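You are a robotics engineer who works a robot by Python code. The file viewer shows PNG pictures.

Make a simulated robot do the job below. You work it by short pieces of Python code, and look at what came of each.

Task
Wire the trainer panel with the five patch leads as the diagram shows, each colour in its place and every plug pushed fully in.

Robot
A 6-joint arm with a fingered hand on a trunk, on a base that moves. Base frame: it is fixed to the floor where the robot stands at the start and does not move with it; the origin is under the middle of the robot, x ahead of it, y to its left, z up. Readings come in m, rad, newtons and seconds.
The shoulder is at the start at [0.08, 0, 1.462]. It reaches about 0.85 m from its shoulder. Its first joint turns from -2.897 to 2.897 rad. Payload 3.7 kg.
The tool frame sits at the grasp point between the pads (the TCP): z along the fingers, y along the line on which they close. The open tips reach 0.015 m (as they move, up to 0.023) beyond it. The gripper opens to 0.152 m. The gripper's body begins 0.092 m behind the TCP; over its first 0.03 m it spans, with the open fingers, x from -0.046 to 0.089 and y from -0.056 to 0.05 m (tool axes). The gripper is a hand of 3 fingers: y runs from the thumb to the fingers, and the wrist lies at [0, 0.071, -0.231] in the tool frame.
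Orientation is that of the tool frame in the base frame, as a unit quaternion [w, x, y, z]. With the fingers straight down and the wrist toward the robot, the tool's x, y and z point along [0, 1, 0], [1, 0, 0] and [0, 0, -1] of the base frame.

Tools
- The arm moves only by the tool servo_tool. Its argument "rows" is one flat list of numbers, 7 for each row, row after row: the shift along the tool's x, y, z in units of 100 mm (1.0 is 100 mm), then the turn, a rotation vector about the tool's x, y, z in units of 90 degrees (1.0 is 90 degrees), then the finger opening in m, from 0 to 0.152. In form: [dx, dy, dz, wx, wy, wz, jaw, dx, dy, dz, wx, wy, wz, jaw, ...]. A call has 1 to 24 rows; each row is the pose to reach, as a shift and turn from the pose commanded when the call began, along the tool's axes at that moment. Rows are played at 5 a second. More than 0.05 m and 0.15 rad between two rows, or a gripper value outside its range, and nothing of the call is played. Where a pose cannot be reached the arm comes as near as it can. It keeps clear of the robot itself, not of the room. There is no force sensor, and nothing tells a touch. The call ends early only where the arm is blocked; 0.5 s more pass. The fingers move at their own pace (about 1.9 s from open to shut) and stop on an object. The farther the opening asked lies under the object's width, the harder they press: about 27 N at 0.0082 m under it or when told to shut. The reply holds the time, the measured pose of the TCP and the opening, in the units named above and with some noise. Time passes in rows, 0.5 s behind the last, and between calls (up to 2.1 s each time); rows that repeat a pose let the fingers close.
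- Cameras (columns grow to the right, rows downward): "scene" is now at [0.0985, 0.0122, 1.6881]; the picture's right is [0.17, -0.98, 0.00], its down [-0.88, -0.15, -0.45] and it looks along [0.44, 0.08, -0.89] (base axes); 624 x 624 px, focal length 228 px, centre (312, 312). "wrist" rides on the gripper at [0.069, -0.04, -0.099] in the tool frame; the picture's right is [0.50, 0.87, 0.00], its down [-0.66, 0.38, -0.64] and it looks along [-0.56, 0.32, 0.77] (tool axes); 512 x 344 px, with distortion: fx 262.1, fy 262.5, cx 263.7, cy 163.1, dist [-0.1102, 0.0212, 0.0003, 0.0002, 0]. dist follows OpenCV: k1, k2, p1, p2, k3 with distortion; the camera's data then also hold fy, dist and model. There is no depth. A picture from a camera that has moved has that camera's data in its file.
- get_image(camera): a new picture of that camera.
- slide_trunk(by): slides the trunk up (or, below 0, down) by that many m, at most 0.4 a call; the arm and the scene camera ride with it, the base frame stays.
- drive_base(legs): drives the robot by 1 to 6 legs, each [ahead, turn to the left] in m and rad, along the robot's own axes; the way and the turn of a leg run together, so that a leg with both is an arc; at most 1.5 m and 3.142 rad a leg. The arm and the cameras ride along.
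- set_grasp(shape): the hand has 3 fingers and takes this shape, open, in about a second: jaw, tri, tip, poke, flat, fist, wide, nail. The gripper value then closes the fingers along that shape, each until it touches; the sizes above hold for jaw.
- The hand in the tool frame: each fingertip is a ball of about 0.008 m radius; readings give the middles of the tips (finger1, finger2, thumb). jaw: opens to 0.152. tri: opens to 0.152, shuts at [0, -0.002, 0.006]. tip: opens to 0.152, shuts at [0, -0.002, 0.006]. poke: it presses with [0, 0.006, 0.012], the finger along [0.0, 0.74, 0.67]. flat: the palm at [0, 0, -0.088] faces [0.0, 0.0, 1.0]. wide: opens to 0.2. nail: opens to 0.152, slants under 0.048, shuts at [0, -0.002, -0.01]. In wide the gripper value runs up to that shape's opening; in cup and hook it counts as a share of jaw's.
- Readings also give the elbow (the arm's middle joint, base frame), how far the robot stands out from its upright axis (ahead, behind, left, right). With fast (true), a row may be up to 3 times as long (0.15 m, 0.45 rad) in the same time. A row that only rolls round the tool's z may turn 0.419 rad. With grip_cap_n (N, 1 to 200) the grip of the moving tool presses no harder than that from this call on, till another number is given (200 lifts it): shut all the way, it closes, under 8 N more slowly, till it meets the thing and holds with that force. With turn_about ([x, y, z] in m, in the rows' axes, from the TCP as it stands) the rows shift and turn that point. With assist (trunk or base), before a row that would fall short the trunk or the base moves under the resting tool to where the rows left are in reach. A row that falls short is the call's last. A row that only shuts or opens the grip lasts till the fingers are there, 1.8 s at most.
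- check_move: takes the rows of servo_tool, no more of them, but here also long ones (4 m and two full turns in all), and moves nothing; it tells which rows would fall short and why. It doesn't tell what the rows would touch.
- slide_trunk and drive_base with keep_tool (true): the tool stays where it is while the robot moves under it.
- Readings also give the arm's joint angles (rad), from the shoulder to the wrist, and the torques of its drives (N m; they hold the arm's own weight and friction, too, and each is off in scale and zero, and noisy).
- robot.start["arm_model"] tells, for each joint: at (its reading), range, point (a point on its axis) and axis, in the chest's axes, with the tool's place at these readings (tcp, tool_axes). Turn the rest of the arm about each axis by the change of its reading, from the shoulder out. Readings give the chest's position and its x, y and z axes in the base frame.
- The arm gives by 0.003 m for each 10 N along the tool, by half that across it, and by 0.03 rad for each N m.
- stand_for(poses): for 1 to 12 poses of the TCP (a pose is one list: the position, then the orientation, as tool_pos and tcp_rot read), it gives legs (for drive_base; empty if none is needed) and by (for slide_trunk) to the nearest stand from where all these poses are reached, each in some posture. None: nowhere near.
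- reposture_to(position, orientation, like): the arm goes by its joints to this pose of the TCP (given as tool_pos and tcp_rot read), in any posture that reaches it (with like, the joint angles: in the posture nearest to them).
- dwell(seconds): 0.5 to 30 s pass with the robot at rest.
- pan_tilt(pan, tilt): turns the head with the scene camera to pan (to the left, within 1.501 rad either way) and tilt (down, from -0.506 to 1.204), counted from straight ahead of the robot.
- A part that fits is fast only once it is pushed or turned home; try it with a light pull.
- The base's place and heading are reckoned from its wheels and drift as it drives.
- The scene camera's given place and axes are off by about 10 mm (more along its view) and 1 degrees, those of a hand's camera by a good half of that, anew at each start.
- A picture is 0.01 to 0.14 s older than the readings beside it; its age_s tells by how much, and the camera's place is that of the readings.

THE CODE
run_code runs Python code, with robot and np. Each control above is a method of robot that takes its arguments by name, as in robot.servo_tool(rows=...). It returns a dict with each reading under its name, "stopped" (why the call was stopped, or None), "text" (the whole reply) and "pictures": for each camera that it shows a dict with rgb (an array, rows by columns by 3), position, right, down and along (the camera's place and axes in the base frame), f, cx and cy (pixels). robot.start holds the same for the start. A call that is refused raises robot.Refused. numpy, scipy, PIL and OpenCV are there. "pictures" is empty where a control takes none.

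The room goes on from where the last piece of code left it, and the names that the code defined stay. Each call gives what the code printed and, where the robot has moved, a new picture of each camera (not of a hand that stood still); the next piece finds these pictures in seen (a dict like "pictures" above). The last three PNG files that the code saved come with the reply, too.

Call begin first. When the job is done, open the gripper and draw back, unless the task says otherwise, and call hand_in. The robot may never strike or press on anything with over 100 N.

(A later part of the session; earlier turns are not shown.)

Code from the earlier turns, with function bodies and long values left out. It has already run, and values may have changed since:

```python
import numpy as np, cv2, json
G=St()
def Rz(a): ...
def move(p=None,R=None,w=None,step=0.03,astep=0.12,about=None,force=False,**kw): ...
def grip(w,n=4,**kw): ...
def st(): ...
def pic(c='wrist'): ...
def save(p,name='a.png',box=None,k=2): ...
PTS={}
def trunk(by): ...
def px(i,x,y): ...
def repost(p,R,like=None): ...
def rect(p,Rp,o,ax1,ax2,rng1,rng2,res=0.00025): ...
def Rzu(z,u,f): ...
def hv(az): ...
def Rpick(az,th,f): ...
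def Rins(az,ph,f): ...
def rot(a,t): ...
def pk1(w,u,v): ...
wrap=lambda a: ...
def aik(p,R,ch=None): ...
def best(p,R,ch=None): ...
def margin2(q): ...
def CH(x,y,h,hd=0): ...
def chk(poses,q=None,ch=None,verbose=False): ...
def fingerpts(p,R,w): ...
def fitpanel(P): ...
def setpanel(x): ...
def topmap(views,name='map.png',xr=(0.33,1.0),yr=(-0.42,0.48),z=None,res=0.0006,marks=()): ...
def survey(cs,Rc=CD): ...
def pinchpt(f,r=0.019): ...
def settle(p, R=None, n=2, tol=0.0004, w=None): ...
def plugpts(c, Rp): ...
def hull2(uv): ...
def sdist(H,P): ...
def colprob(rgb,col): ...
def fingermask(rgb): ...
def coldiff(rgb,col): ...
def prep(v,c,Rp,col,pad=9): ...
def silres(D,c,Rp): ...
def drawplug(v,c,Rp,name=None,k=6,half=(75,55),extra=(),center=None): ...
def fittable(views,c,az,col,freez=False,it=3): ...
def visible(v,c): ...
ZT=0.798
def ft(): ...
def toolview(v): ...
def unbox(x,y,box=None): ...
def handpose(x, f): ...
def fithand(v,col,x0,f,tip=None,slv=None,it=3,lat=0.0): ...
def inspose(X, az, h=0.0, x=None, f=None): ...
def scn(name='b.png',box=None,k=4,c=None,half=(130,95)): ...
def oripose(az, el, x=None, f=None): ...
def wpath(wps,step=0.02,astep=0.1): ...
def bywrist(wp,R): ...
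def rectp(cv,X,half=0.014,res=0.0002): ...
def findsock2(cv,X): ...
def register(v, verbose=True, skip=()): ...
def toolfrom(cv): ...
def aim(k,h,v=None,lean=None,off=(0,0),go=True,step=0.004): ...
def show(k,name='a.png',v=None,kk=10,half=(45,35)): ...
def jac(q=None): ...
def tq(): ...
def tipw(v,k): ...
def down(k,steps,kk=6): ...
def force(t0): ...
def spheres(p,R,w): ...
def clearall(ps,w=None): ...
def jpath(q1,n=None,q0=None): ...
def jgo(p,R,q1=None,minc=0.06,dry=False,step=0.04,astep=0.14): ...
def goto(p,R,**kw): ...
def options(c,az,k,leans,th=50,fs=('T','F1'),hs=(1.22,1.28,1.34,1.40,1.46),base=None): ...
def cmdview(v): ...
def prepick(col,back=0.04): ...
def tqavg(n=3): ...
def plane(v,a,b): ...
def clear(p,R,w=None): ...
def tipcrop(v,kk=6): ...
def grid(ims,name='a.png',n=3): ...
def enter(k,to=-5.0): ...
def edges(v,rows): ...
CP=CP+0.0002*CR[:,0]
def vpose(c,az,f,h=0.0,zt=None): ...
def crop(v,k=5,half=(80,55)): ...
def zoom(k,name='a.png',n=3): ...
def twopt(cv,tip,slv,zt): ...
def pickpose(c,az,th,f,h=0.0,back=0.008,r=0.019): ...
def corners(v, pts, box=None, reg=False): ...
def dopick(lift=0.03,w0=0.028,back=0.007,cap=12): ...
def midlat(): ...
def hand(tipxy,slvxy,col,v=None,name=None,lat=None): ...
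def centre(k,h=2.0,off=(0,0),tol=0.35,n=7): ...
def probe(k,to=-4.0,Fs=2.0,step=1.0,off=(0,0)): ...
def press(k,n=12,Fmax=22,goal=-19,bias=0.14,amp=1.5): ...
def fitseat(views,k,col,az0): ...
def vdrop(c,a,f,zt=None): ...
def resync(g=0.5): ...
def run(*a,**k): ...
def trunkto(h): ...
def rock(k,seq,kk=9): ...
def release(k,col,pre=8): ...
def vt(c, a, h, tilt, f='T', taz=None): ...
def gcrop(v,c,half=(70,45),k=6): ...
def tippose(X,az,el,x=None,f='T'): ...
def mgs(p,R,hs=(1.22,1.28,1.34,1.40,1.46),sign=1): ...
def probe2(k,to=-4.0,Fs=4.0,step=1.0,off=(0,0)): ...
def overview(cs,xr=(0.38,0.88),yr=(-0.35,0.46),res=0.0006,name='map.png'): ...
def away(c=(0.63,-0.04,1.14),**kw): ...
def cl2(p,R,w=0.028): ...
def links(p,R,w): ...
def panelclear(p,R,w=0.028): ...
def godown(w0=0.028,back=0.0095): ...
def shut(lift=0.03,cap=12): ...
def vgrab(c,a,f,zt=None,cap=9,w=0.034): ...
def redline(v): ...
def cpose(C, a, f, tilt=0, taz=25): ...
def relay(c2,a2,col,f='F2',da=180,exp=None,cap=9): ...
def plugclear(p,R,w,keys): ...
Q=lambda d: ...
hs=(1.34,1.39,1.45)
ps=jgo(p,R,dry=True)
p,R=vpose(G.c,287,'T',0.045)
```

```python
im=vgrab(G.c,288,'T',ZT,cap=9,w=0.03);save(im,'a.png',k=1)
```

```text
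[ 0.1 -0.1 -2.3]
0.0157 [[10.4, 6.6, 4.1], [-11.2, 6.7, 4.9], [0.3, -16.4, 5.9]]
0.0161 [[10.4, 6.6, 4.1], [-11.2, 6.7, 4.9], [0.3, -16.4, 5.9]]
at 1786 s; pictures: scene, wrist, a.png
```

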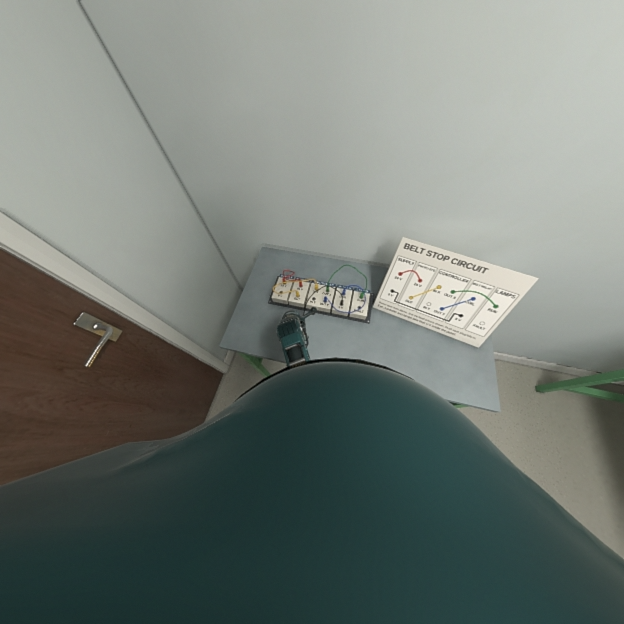

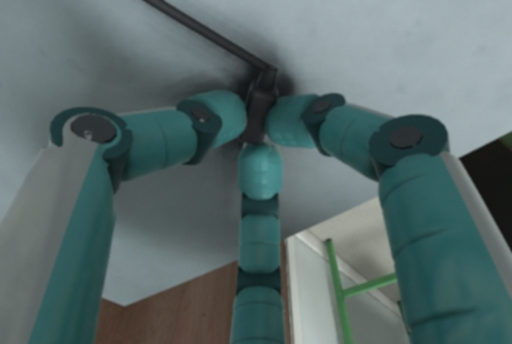

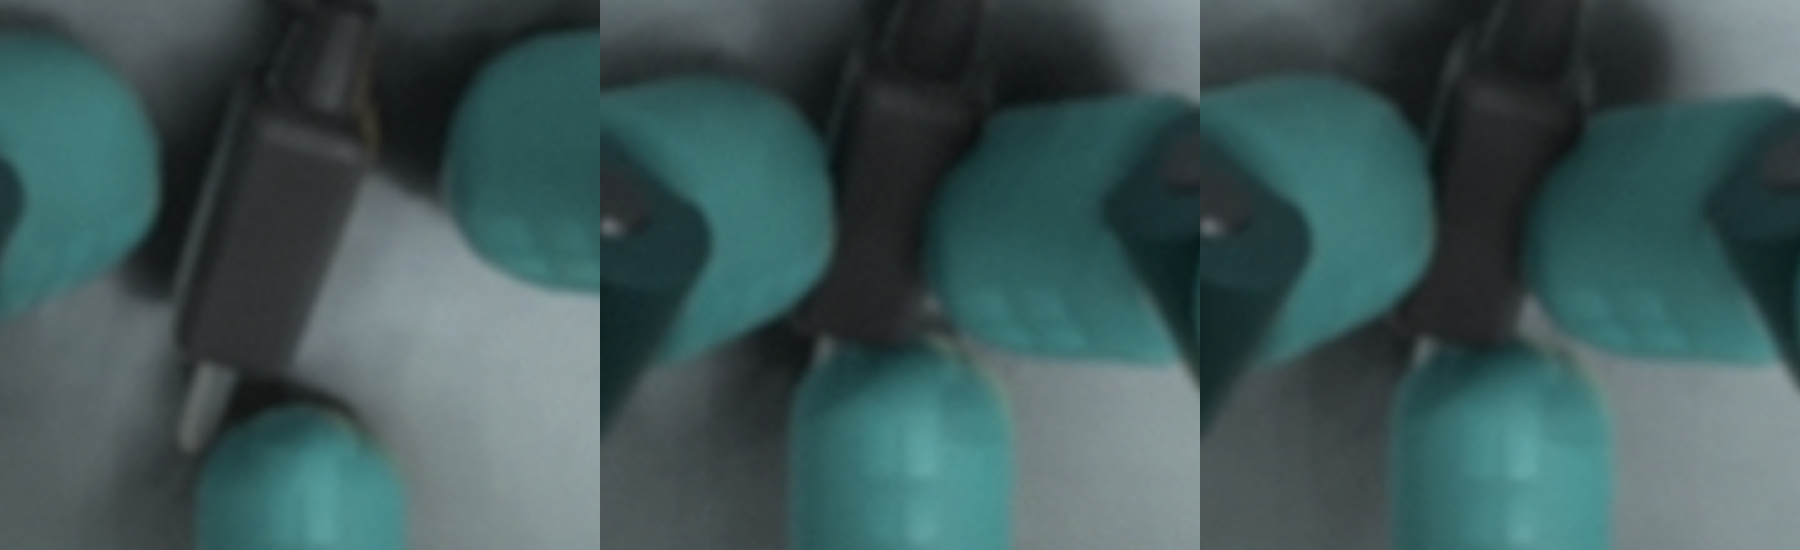

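```python
c2=np.array([0.555,0.262,ZT+0.006]);a2=262
run([vpose((0.535,0.215),275,'T',0.008),vpose(c2,a2,'T',0.008)],step=0.008,astep=0.08,minc=0.0);i0=crop(pic(),half=(80,70));print(G.r['width'],ft())
p,R=vpose(c2,a2,'T',0.0);move(p,R,step=0.002);grip(G.w,3,grip_cap_n=2)
for w in (0.024,0.028,0.034): grip(w,3)
move(G.p+[0,0,0.04],step=0.01,grip_cap_n=200);grip(0.04,2);G.v=pic();G.c=c2.copy();G.az=95
save(i0,'b.png',k=1);drawplug(G.v,G.c,Rz(G.az),'a.png',half=(90,60));scn('c.png',c=np.array([0.62,0.15,0.82]),half=(70,50),k=7)
```

```text
n 15 margin 0.16 jump 0.07 [-0.74  0.37  0.    0.99 -0.64 -0.97 -2.  ] {'table': 0.008, 'panel': 0.043, 'card': 0.268, 'wall': 0.325, 'left': 0.276}
0.0158 [[9.9, 6.5, 5.1], [-11.2, 6.7, 4.9], [0.3, -16.4, 5.9]]
at 1797 s; pictures: scene, wrist, b.png, a.png, c.png
```

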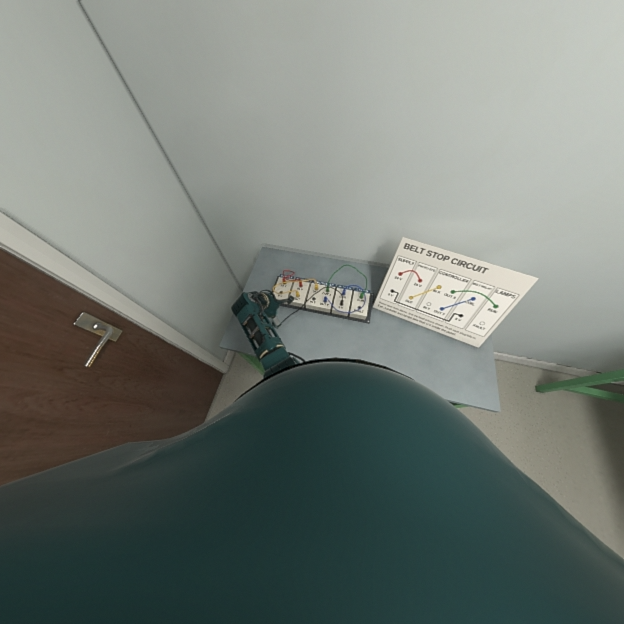

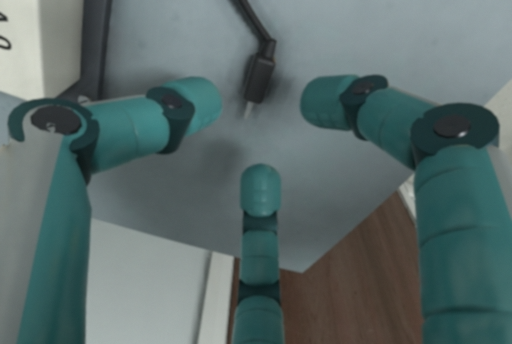

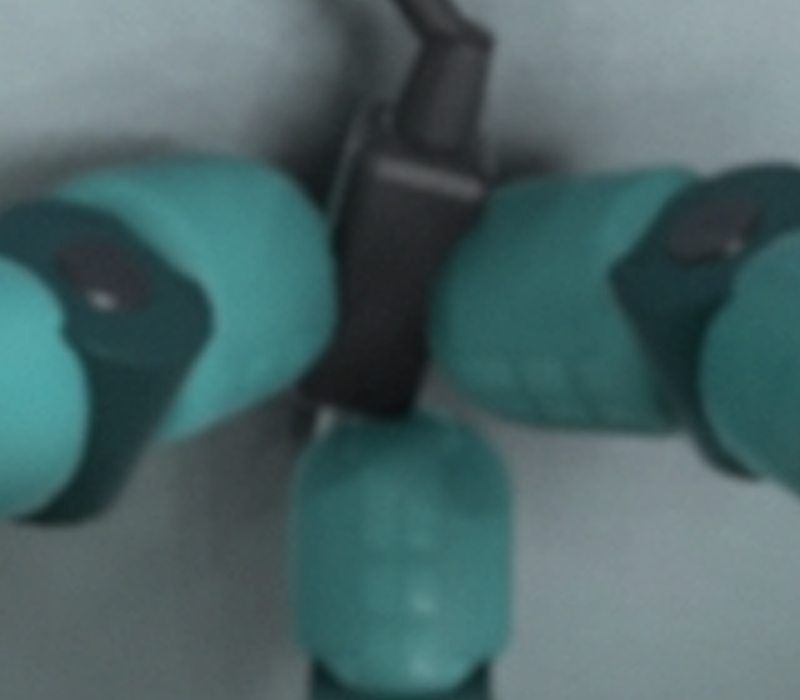

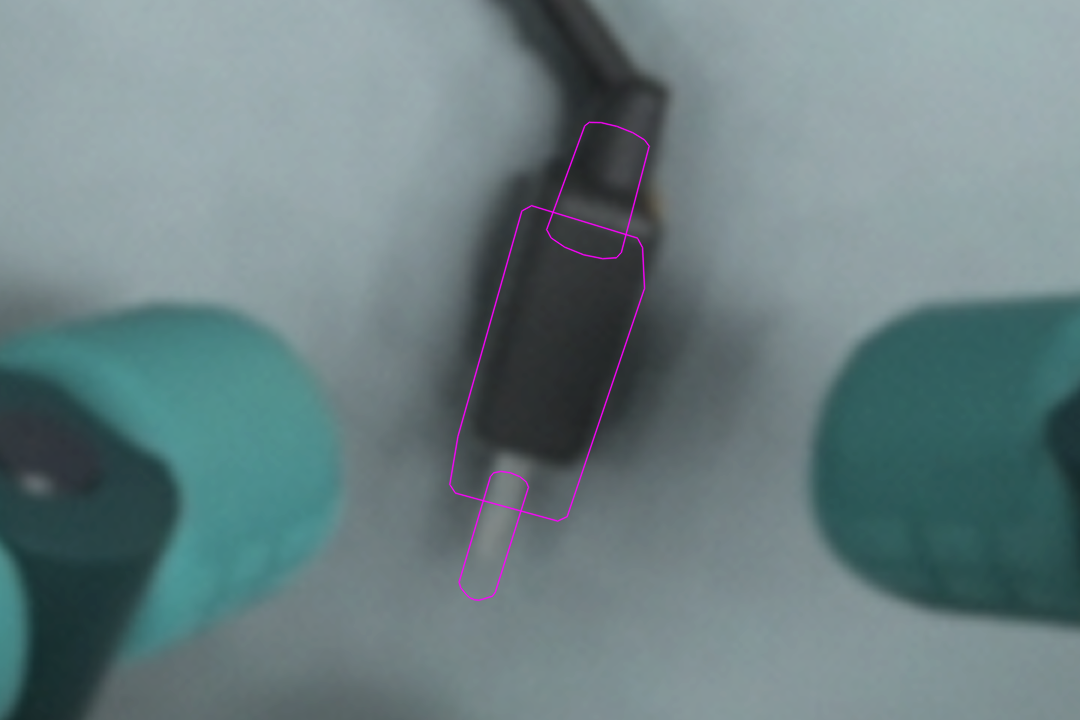

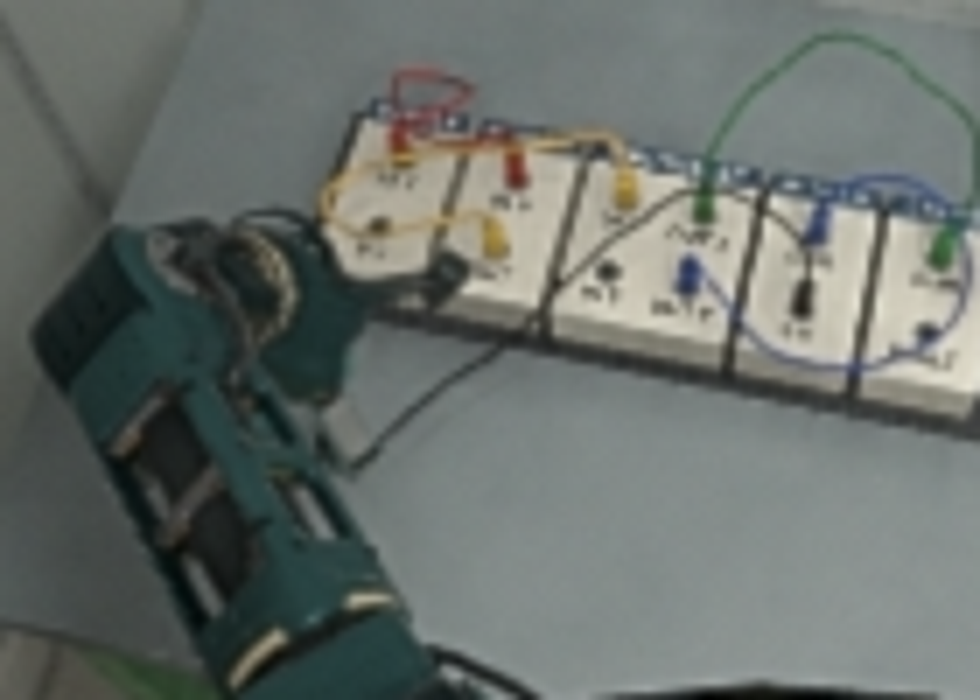

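```python
G.c=np.array([0.5555,0.258,ZT+0.006]);G.az=95;G.f='T';G.th=49;G.zt=ZT
run([vpose(G.c-[0.03,0.02,0],262,'T',0.2)],step=0.025,w=0.04)
p0,R=pickpose(G.c,G.az,G.th,'T',back=0.0095)
pp=p0-0.035*R[:,2]+[-0.02,0,0.17];print(mgs(pp,R,hs=(1.34,1.40,1.45)),clear(p0,R,0.03),(p0+R@CP).round(3))
ps=jgo(pp,R,dry=True);print(np.array([a for a,b in ps])[::5].round(3))
```

```text
n 7 margin 0.35 jump 0.14 [-0.74  0.28  0.    1.87 -0.52 -1.65 -2.44] {'table': 0.063, 'panel': 0.07, 'card': 0.347, 'wall': 0.321, 'left': 0.272}
[(0.36, 1.8, 2.1), (0.36, 1.6, 1.8), (0.36, 1.4, 1.6)] {'table': np.float64(-0.0024528061357241195), 'panel': np.float64(0.025826097471838727), 'card': np.float64(0.17691331266970975), 'wall': np.float64(0.28016042534863805), 'left': np.float64(0.31808916121082687)} [0.63  0.206 0.916]
jgo n 54 {'table': 0.155, 'panel': 0.123, 'card': 0.265, 'wall': 0.289, 'left': 0.234} box [0.52 0.22 0.99] [0.62 0.34 1.03] [-0.01  0.23  0.    1.42  1.56 -1.65  1.65]
[[0.519 0.246 1.012]
 [0.516 0.286 1.002]
 [0.523 0.317 1.007]
 [0.54  0.335 1.019]
 [0.565 0.336 1.03 ]
 [0.591 0.323 1.033]
 [0.611 0.301 1.026]
 [0.617 0.275 1.012]
 [0.609 0.253 0.997]
 [0.587 0.237 0.99 ]
 [0.557 0.228 0.999]]
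at 1799 s; pictures: scene, wrist
```

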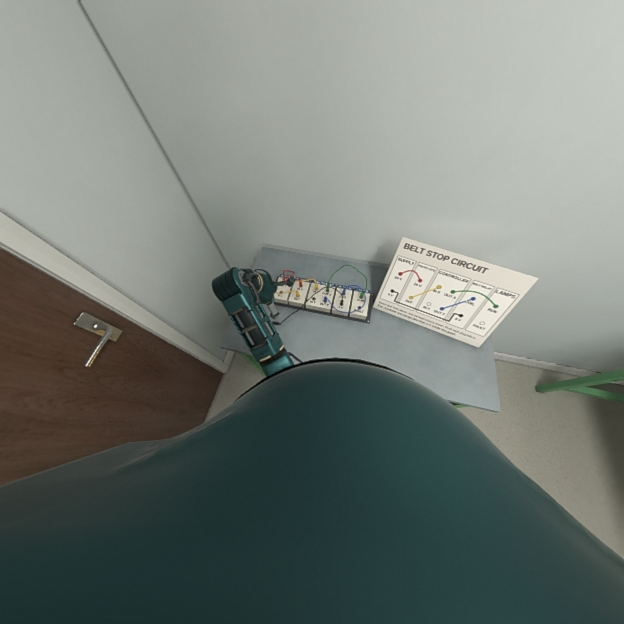

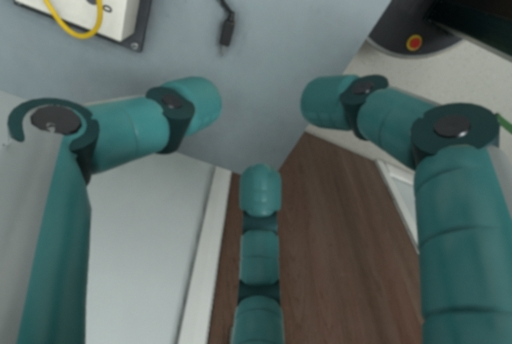

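```python
jgo(pp,R,minc=0.08);trunkto(1.33)
run([(p0-0.025*R[:,2]+[0,0,0.06],R),(p0-0.025*R[:,2]+[0,0,0.014],R)],step=0.015,w=0.036);grip(0.036,2);G.v=pic()
drawplug(G.v,G.c,Rz(G.az),'a.png',half=(90,60));
```

```text
jgo n 54 {'table': 0.155, 'panel': 0.123, 'card': 0.265, 'wall': 0.289, 'left': 0.234} box [0.52 0.22 0.99] [0.62 0.34 1.03] [-0.01  0.23  0.    1.42  1.56 -1.65  1.65]
trunk 1.3304 margin 0.36 [-1.5  0.2 -0.5]
n 12 margin 0.36 jump 0.07 [-0.02  0.32  0.    1.12  1.55 -1.63  1.44] {'table': 0.027, 'panel': 0.025, 'card': 0.177, 'wall': 0.279, 'left': 0.335}
at 1817 s; pictures: scene, wrist, a.png
```

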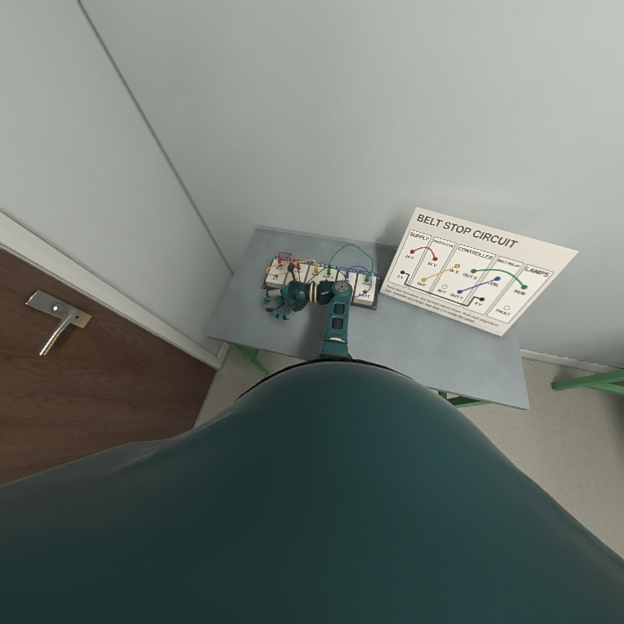

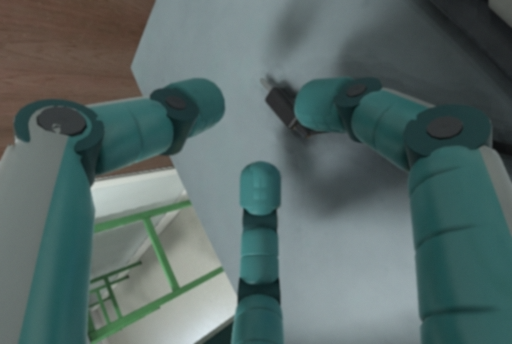

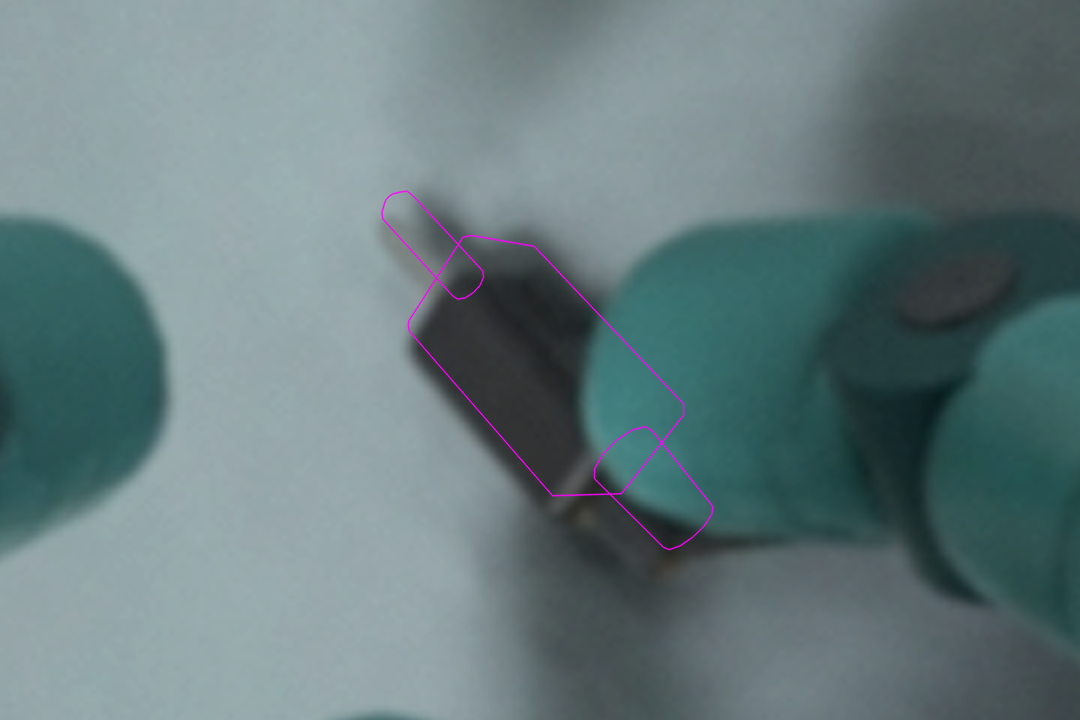

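```python
corners(G.v,{'fl':(412,343),'rl':(553,508),'fr':(463,274),'tip':(393,232),'slv':(670,553)})
drawplug(G.v,G.c,Rz(G.az),'b.png',half=(90,60));print(G.c,G.az)
godown()
```

```text
[array([ 0.5535,  0.2567, 94.4006]), array([ 0.5541,  0.2571, 94.2913])] res 2.2
[0.5538 0.2569 0.804 ] 94.34592580975723
n 3 margin 0.39 jump 0.02 [-0.07  0.31  0.    1.09  1.55 -1.58  1.41] {'table': 0.018, 'panel': 0.028, 'card': 0.181, 'wall': 0.28, 'left': 0.32}
3 [-0.3  0.1  0.2] | 1 [-0.3 -0.9  0.3] | -1 [-0.4  0.1  2.3] | -2 [-0.7 -1.1  3.8] | -3 [-0.6 -0.1  5.1] |
at 1824 s; pictures: scene, wrist, b.png, a.png
```

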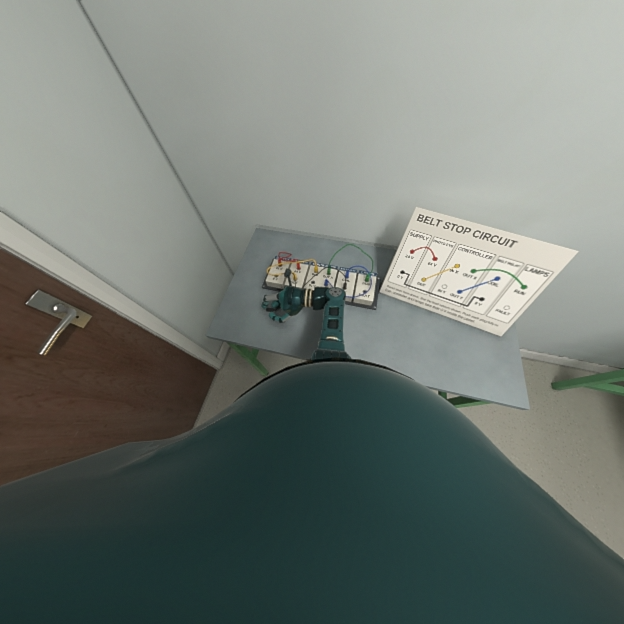

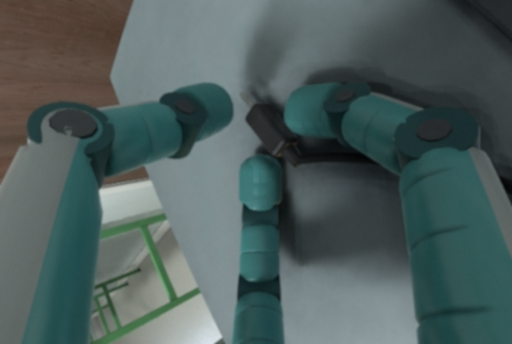

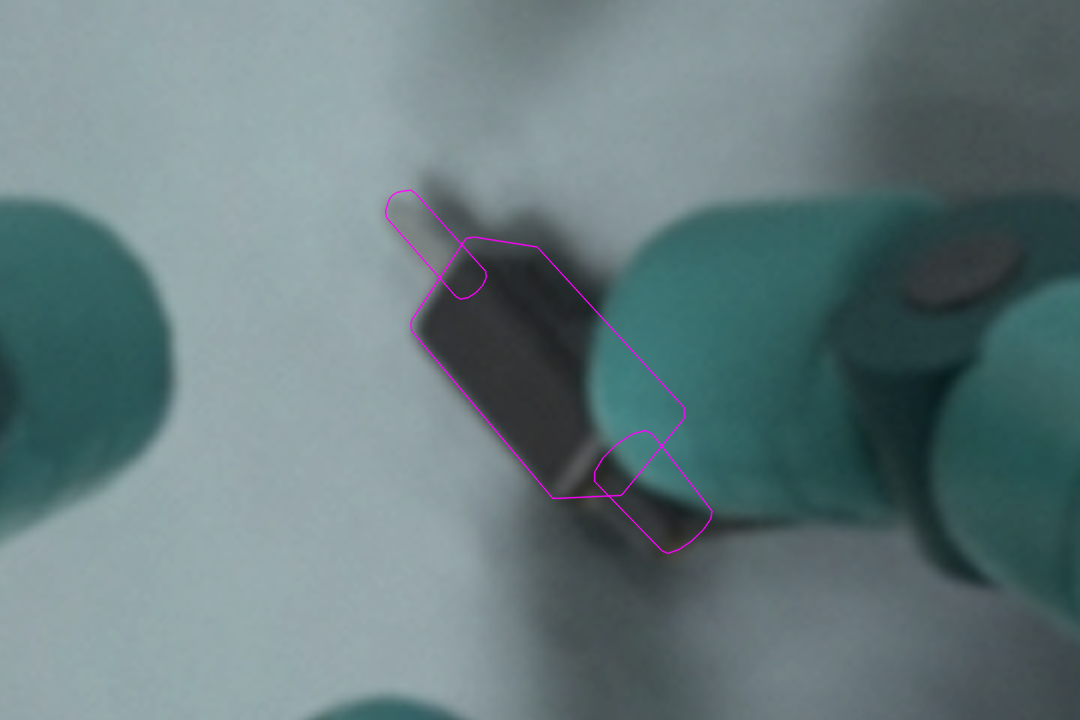

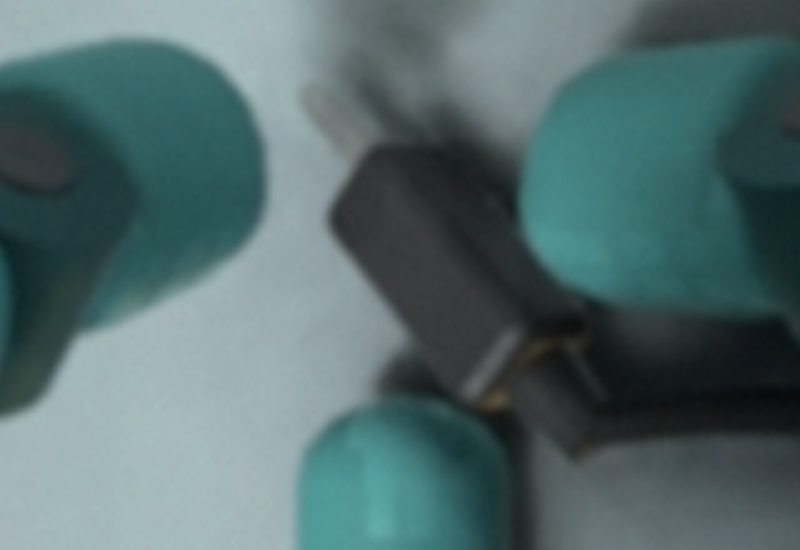

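```python
shut()
```

```text
0.021 [ 0.1 -1.1  4.3] 0.0198 | 0.016 [-0.3 -2.3  5.5] 0.0161 | 0.006 [-0.4 -0.7  3.3] 0.0116 | 
 0.0116 [[11.3, 7.4, 5.5], [-10.6, 6.2, 4.6], [-0.2, -2.8, 0.9]]
0.0113 [[10.9, 6.8, 6.1], [-10.6, 6.2, 4.6], [-0.2, -2.8, 0.9]]
at 1831 s; pictures: scene, wrist, a.png, b.png
```

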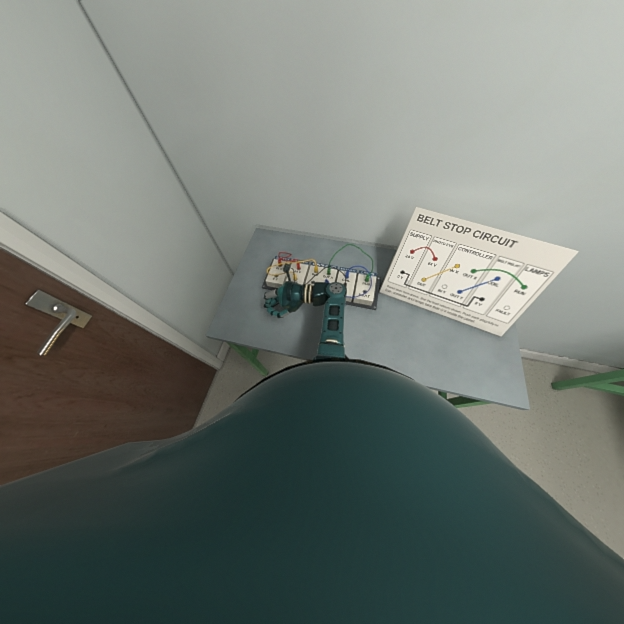

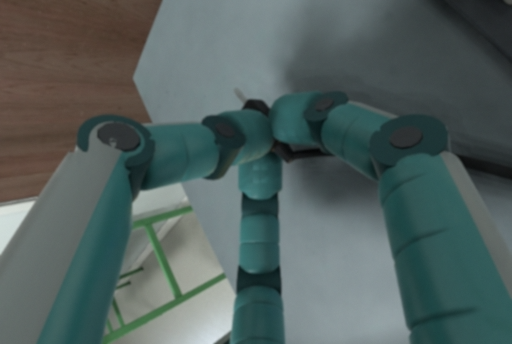

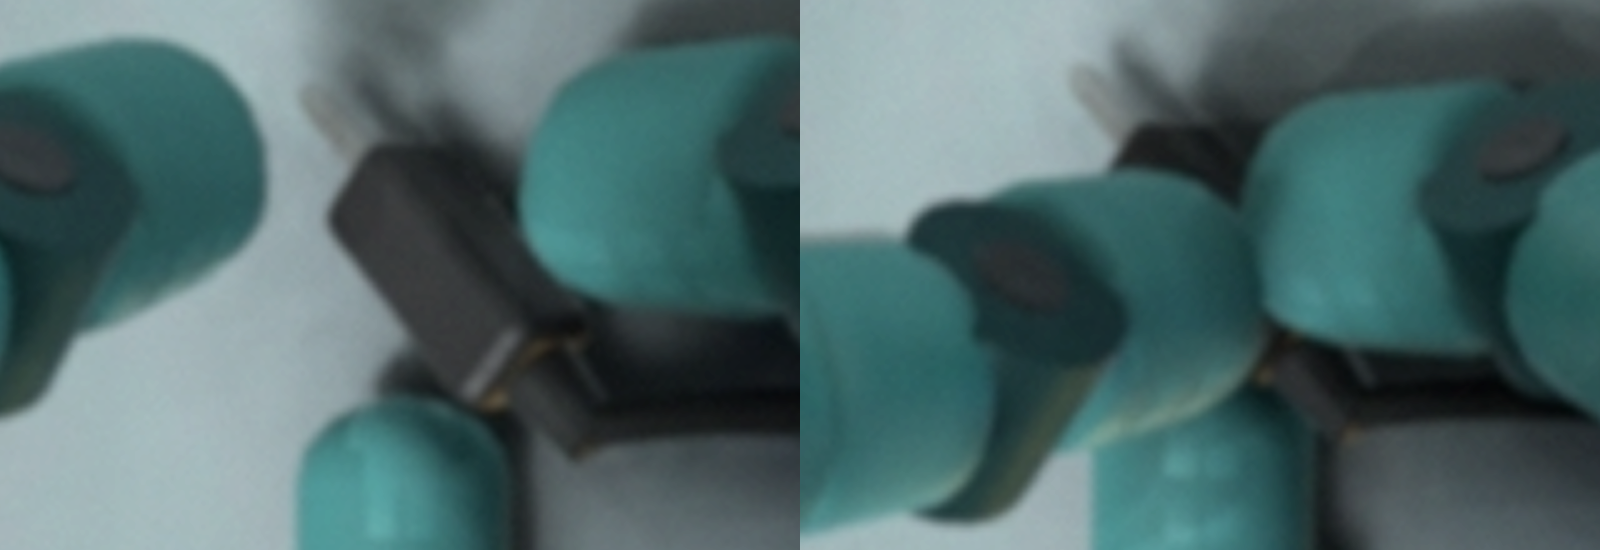

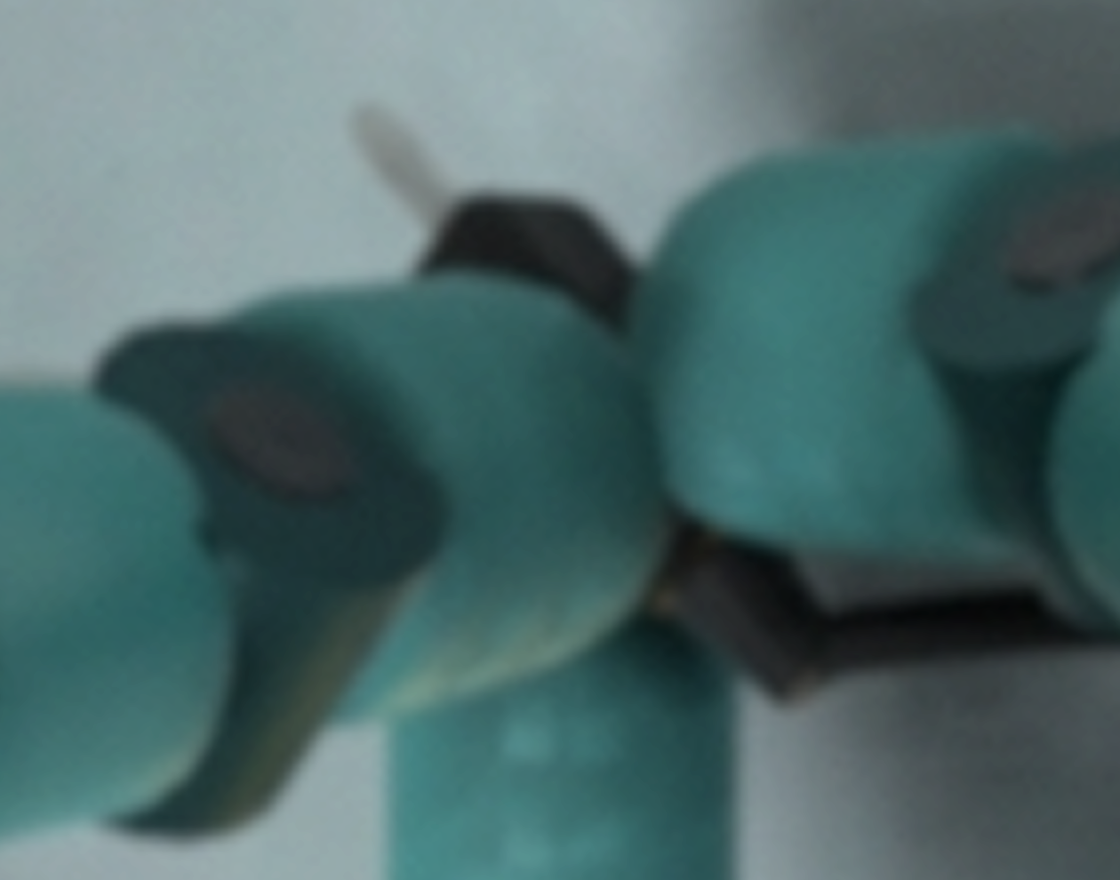

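```python
hand((370,120),(808,672),'k',name='b.png')
k='S0';G.lean=193
run([tippose((0.555,0.27,0.875),95,5)],step=0.01)
print(mgs(*inspose(PTS[k],G.lean,-0.016),hs=(1.38,1.40,1.42,1.44)))
W=[((0.565,0.26,0.885),100,35),((0.58,0.25,0.895),115,65),((0.595,0.245,0.91),140,87),((0.615,0.245,0.925),168,90),((0.66,0.252,0.925),193,90)]
for w in W: print(w,mgs(*tippose(*w),hs=(1.38,1.40,1.42,1.44)))
```

```text
in hand [-0.2 -0.9 17.4 40.3 -0.4 -0. ] [235.8125  89.5625] [290.5625 158.5625] lat -0.1
n 5 margin 0.38 jump 0.06 [-0.05  0.3   0.    1.38  1.48 -1.63  1.67] {'table': 0.037, 'panel': 0.038, 'card': 0.194, 'wall': 0.279, 'left': 0.33}
[(0.35, 1.2, 0.3), (0.43, 1.1, 0.3), (0.51, 1.0, 0.3), (0.61, 0.8, 0.3)]
((0.565, 0.26, 0.885), 100, 35) [(0.33, 1.5, 1.9), (0.37, 1.4, 1.8), (0.41, 1.3, 1.7), (0.45, 1.3, 1.7)]
((0.58, 0.25, 0.895), 115, 65) [(0.12, 1.4, 1.8), (0.18, 1.3, 1.8), (0.24, 1.3, 1.8), (0.31, 1.2, 1.7)]
((0.595, 0.245, 0.91), 140, 87) [(0.02, 1.4, 1.4), (0.08, 1.4, 1.4), (0.15, 1.3, 1.4), (0.22, 1.3, 1.4)]
((0.615, 0.245, 0.925), 168, 90) [(-0.08, 1.6, 0.9), (-0.02, 1.6, 0.9), (0.05, 1.5, 0.9), (0.12, 1.5, 0.9)]
((0.66, 0.252, 0.925), 193, 90) [(-0.05, 1.6, 0.3), (0.02, 1.5, 0.3), (0.08, 1.5, 0.3), (0.15, 1.4, 0.3)]
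at 1832 s; pictures: scene, wrist, b.png
```

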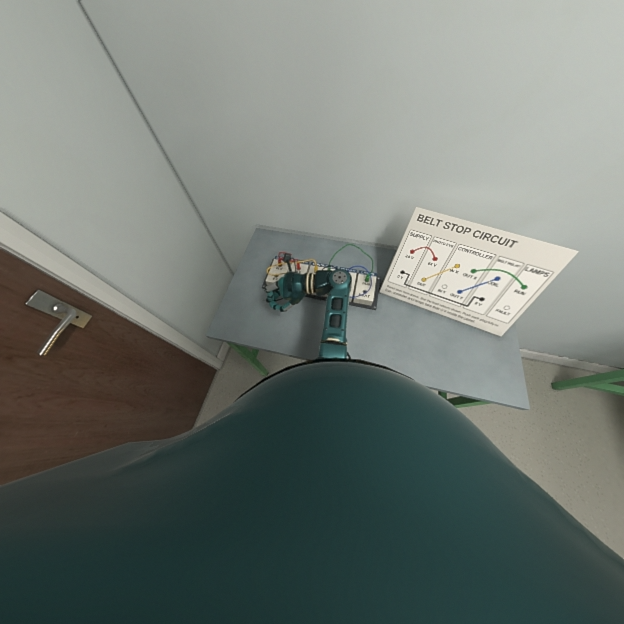

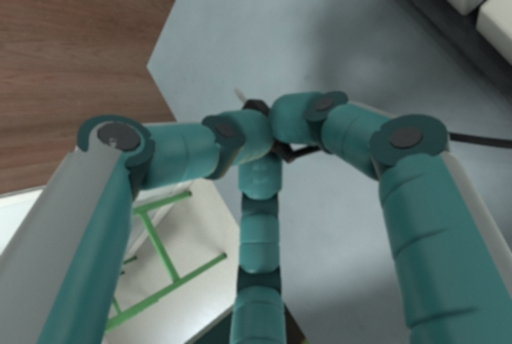

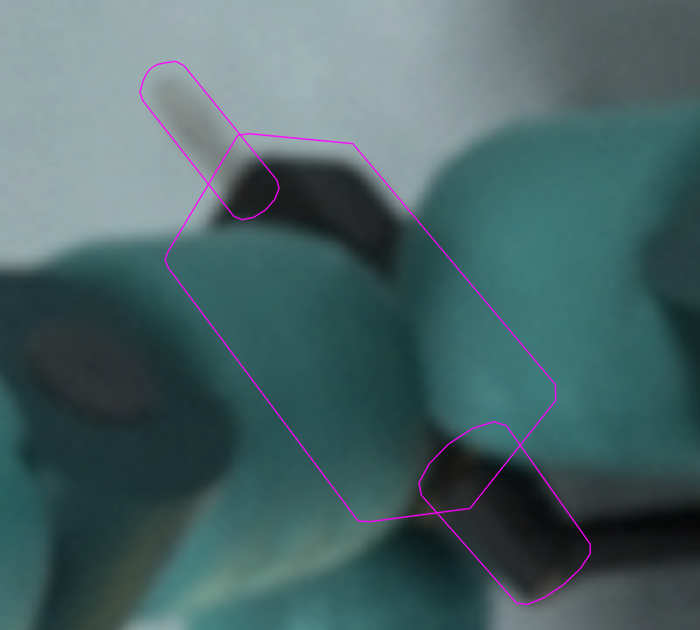

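```python
trunkto(1.39);run([tippose(*W[0])],step=0.012,astep=0.08);trunkto(1.44)
run([tippose(*w) for w in W[1:4]],step=0.012,astep=0.08);print(G.r['width'],ft());save(pic()['rgb'],'b.png',k=2)
run([tippose(*W[4]),inspose(PTS[k],G.lean,0.07)],step=0.012,astep=0.08);scn('a.png',c=np.array([0.66,0.12,0.85]),half=(70,50),k=7)
```

```text
trunk 1.3932 margin 0.38 [-0.6  0.1 -1.3]
n 7 margin 0.35 jump 0.08 [-0.26  0.39  0.    1.43  0.96 -1.65  1.82] {'table': 0.074, 'panel': 0.065, 'card': 0.221, 'wall': 0.275, 'left': 0.312}
trunk 1.4372 margin 0.35 [-0.3  0.  -0.4]
n 23 margin 0.11 jump 0.08 [-0.68  0.4   0.    1.5  -0.01 -1.9   0.89] {'table': 0.102, 'panel': 0.086, 'card': 0.328, 'wall': 0.277, 'left': 0.204}
0.0103 [[11.4, 7.3, 5.7], [-10.6, 6.2, 4.6], [-0.2, -2.8, 0.9]]
n 9 margin 0.11 jump 0.1 [-0.53  0.5   0.    1.27 -0.01 -1.77  0.31] {'table': 0.129, 'panel': 0.084, 'card': 0.363, 'wall': 0.246, 'left': 0.24}
at 1845 s; pictures: scene, wrist, b.png, a.png
```

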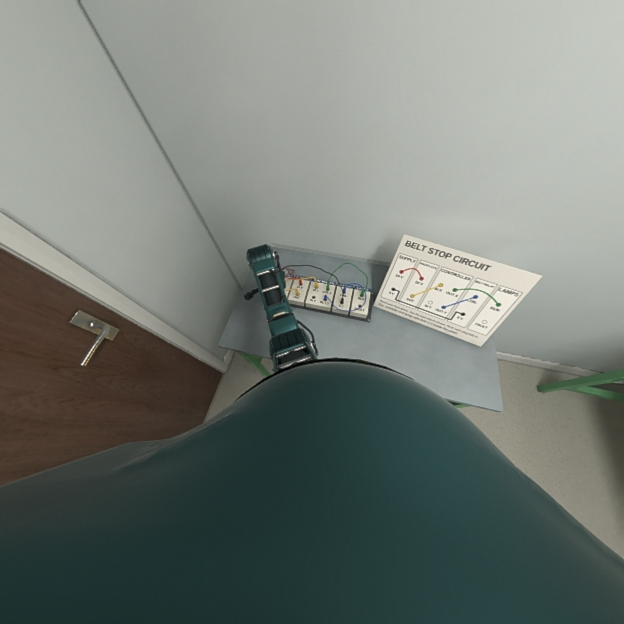

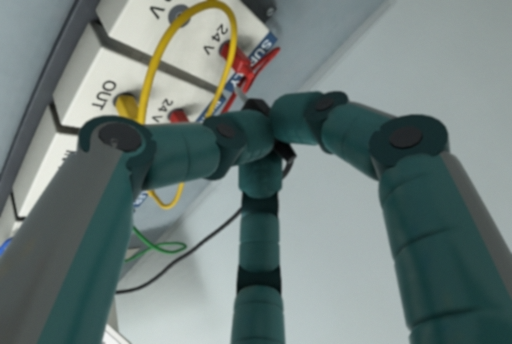

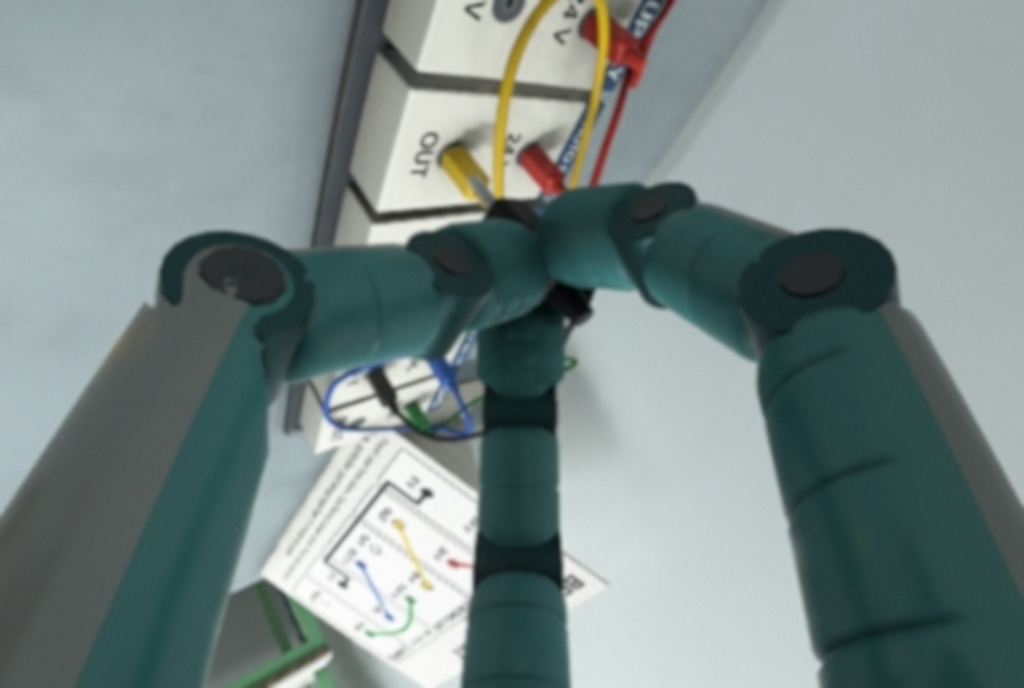

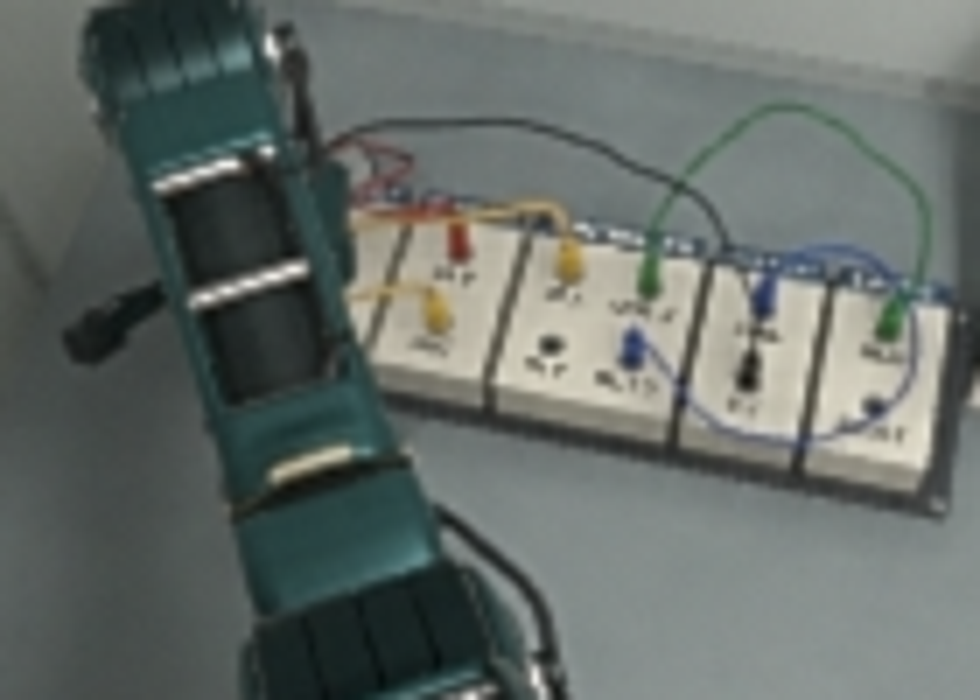

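```python
run([inspose(PTS[k],G.lean,0.028)],step=0.008,astep=0.08);i0=pic()['rgb']
aim(k,0.018);i1=pic()['rgb'];aim(k,0.011);G.v=pic();save(np.hstack([i0,i1,G.v['rgb']]),'a.png',k=1);save(crop(G.v,k=8,half=(70,55)),'b.png',k=1)
```

```text
n 6 margin 0.26 jump 0.03 [-0.53  0.51  0.    1.11 -0.01 -1.61  0.31] {'table': 0.087, 'panel': 0.042, 'card': 0.352, 'wall': 0.246, 'left': 0.27}
reg [('S0', 72, 7.8)] [ 0.44 -1.22  0.24 -0.66 -0.54 -0.44] res 0.1
tip now [ 0.13 -1.5  28.41] axis [ 0.003  0.001 -1.   ]
reg [('S0', 55, 7.8)] [-0.31  0.69 -0.18  0.39  0.39  0.25] res 0.1
tip now [-0.01  0.37 18.66] axis [ 0.002  0.    -1.   ]
at 1849 s; pictures: scene, wrist, a.png, b.png
```

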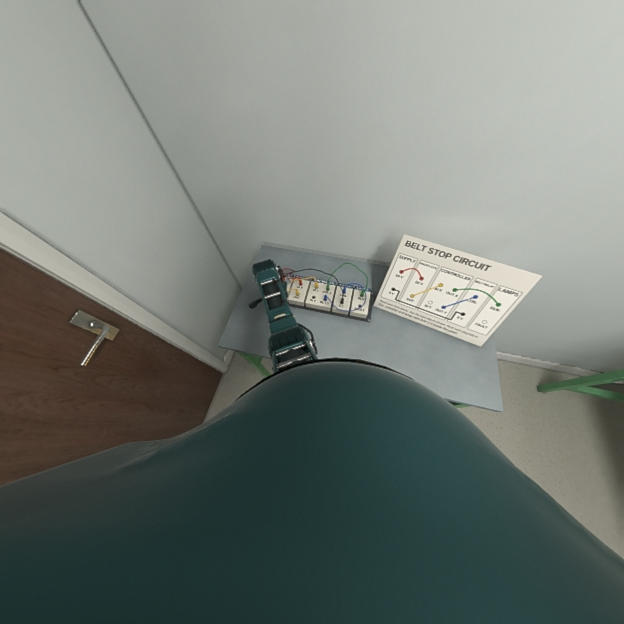

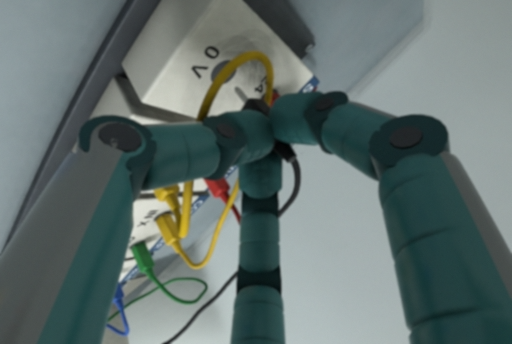

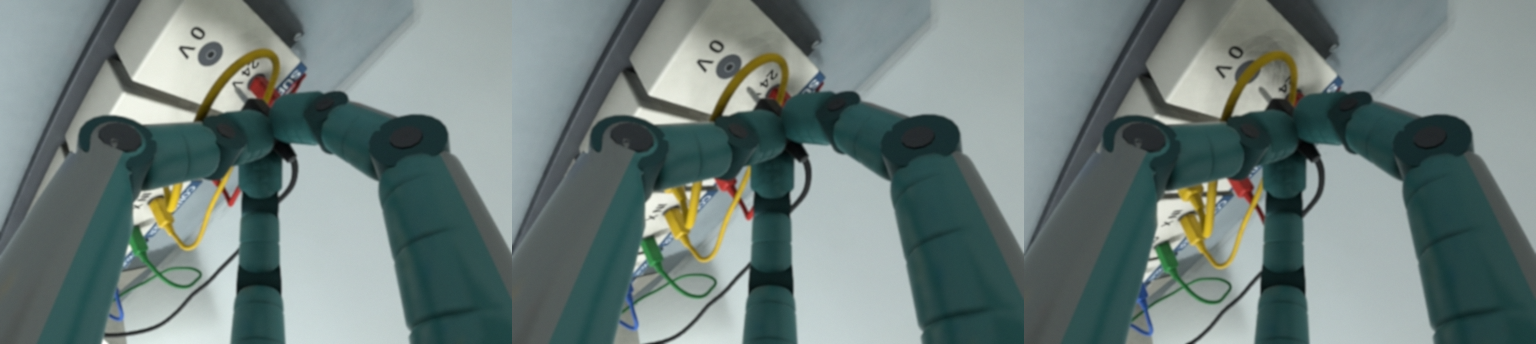

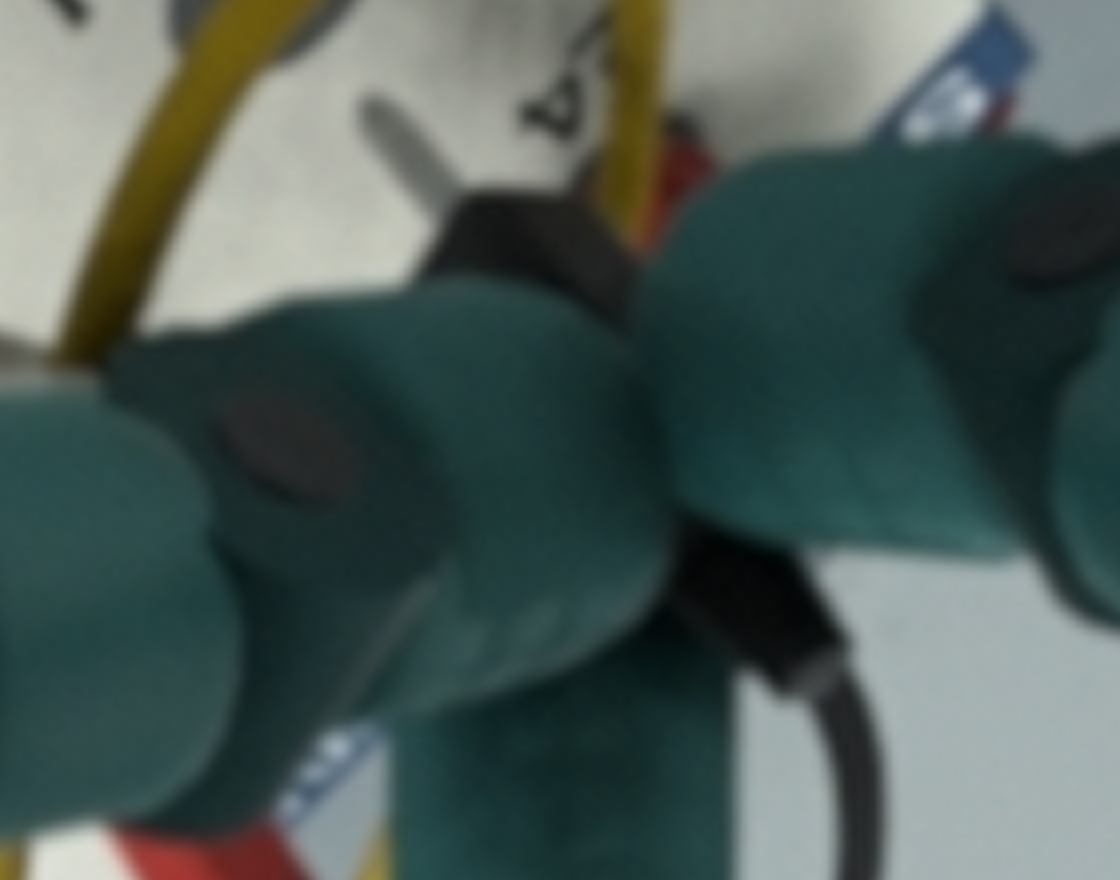

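```python
hand((377,114),(816,672),'k')
pp=inspose(PTS[k],G.lean,-0.016)
print(plugclear(*pp,0.014,['POUT','S24','P24']),plugclear(*pp,0.035,['POUT','S24','P24']))
move(G.p-[0,0,0.006],step=0.003);v=pic();aim(k,0.004,v=v,go=False);save(crop(v,k=8,half=(70,55)),'b.png',k=1)
```

```text
in hand [-0.6 -1.2 17.5 40.6 -0.9  0. ] [236.6875  88.8125] [291.5625 158.5625] lat -0.42
{'POUT': 0.0238, 'S24': 0.0311, 'P24': 0.0502} {'POUT': 0.0211, 'S24': 0.0284, 'P24': 0.0449}
reg [('S0', 34, 8.0)] [-0.21  0.49 -0.14  0.26  0.27  0.19] res 0.1
tip now [0.   0.11 6.6 ] axis [-0.006  0.011 -1.   ]
at 1849 s; pictures: scene, wrist, b.png
```

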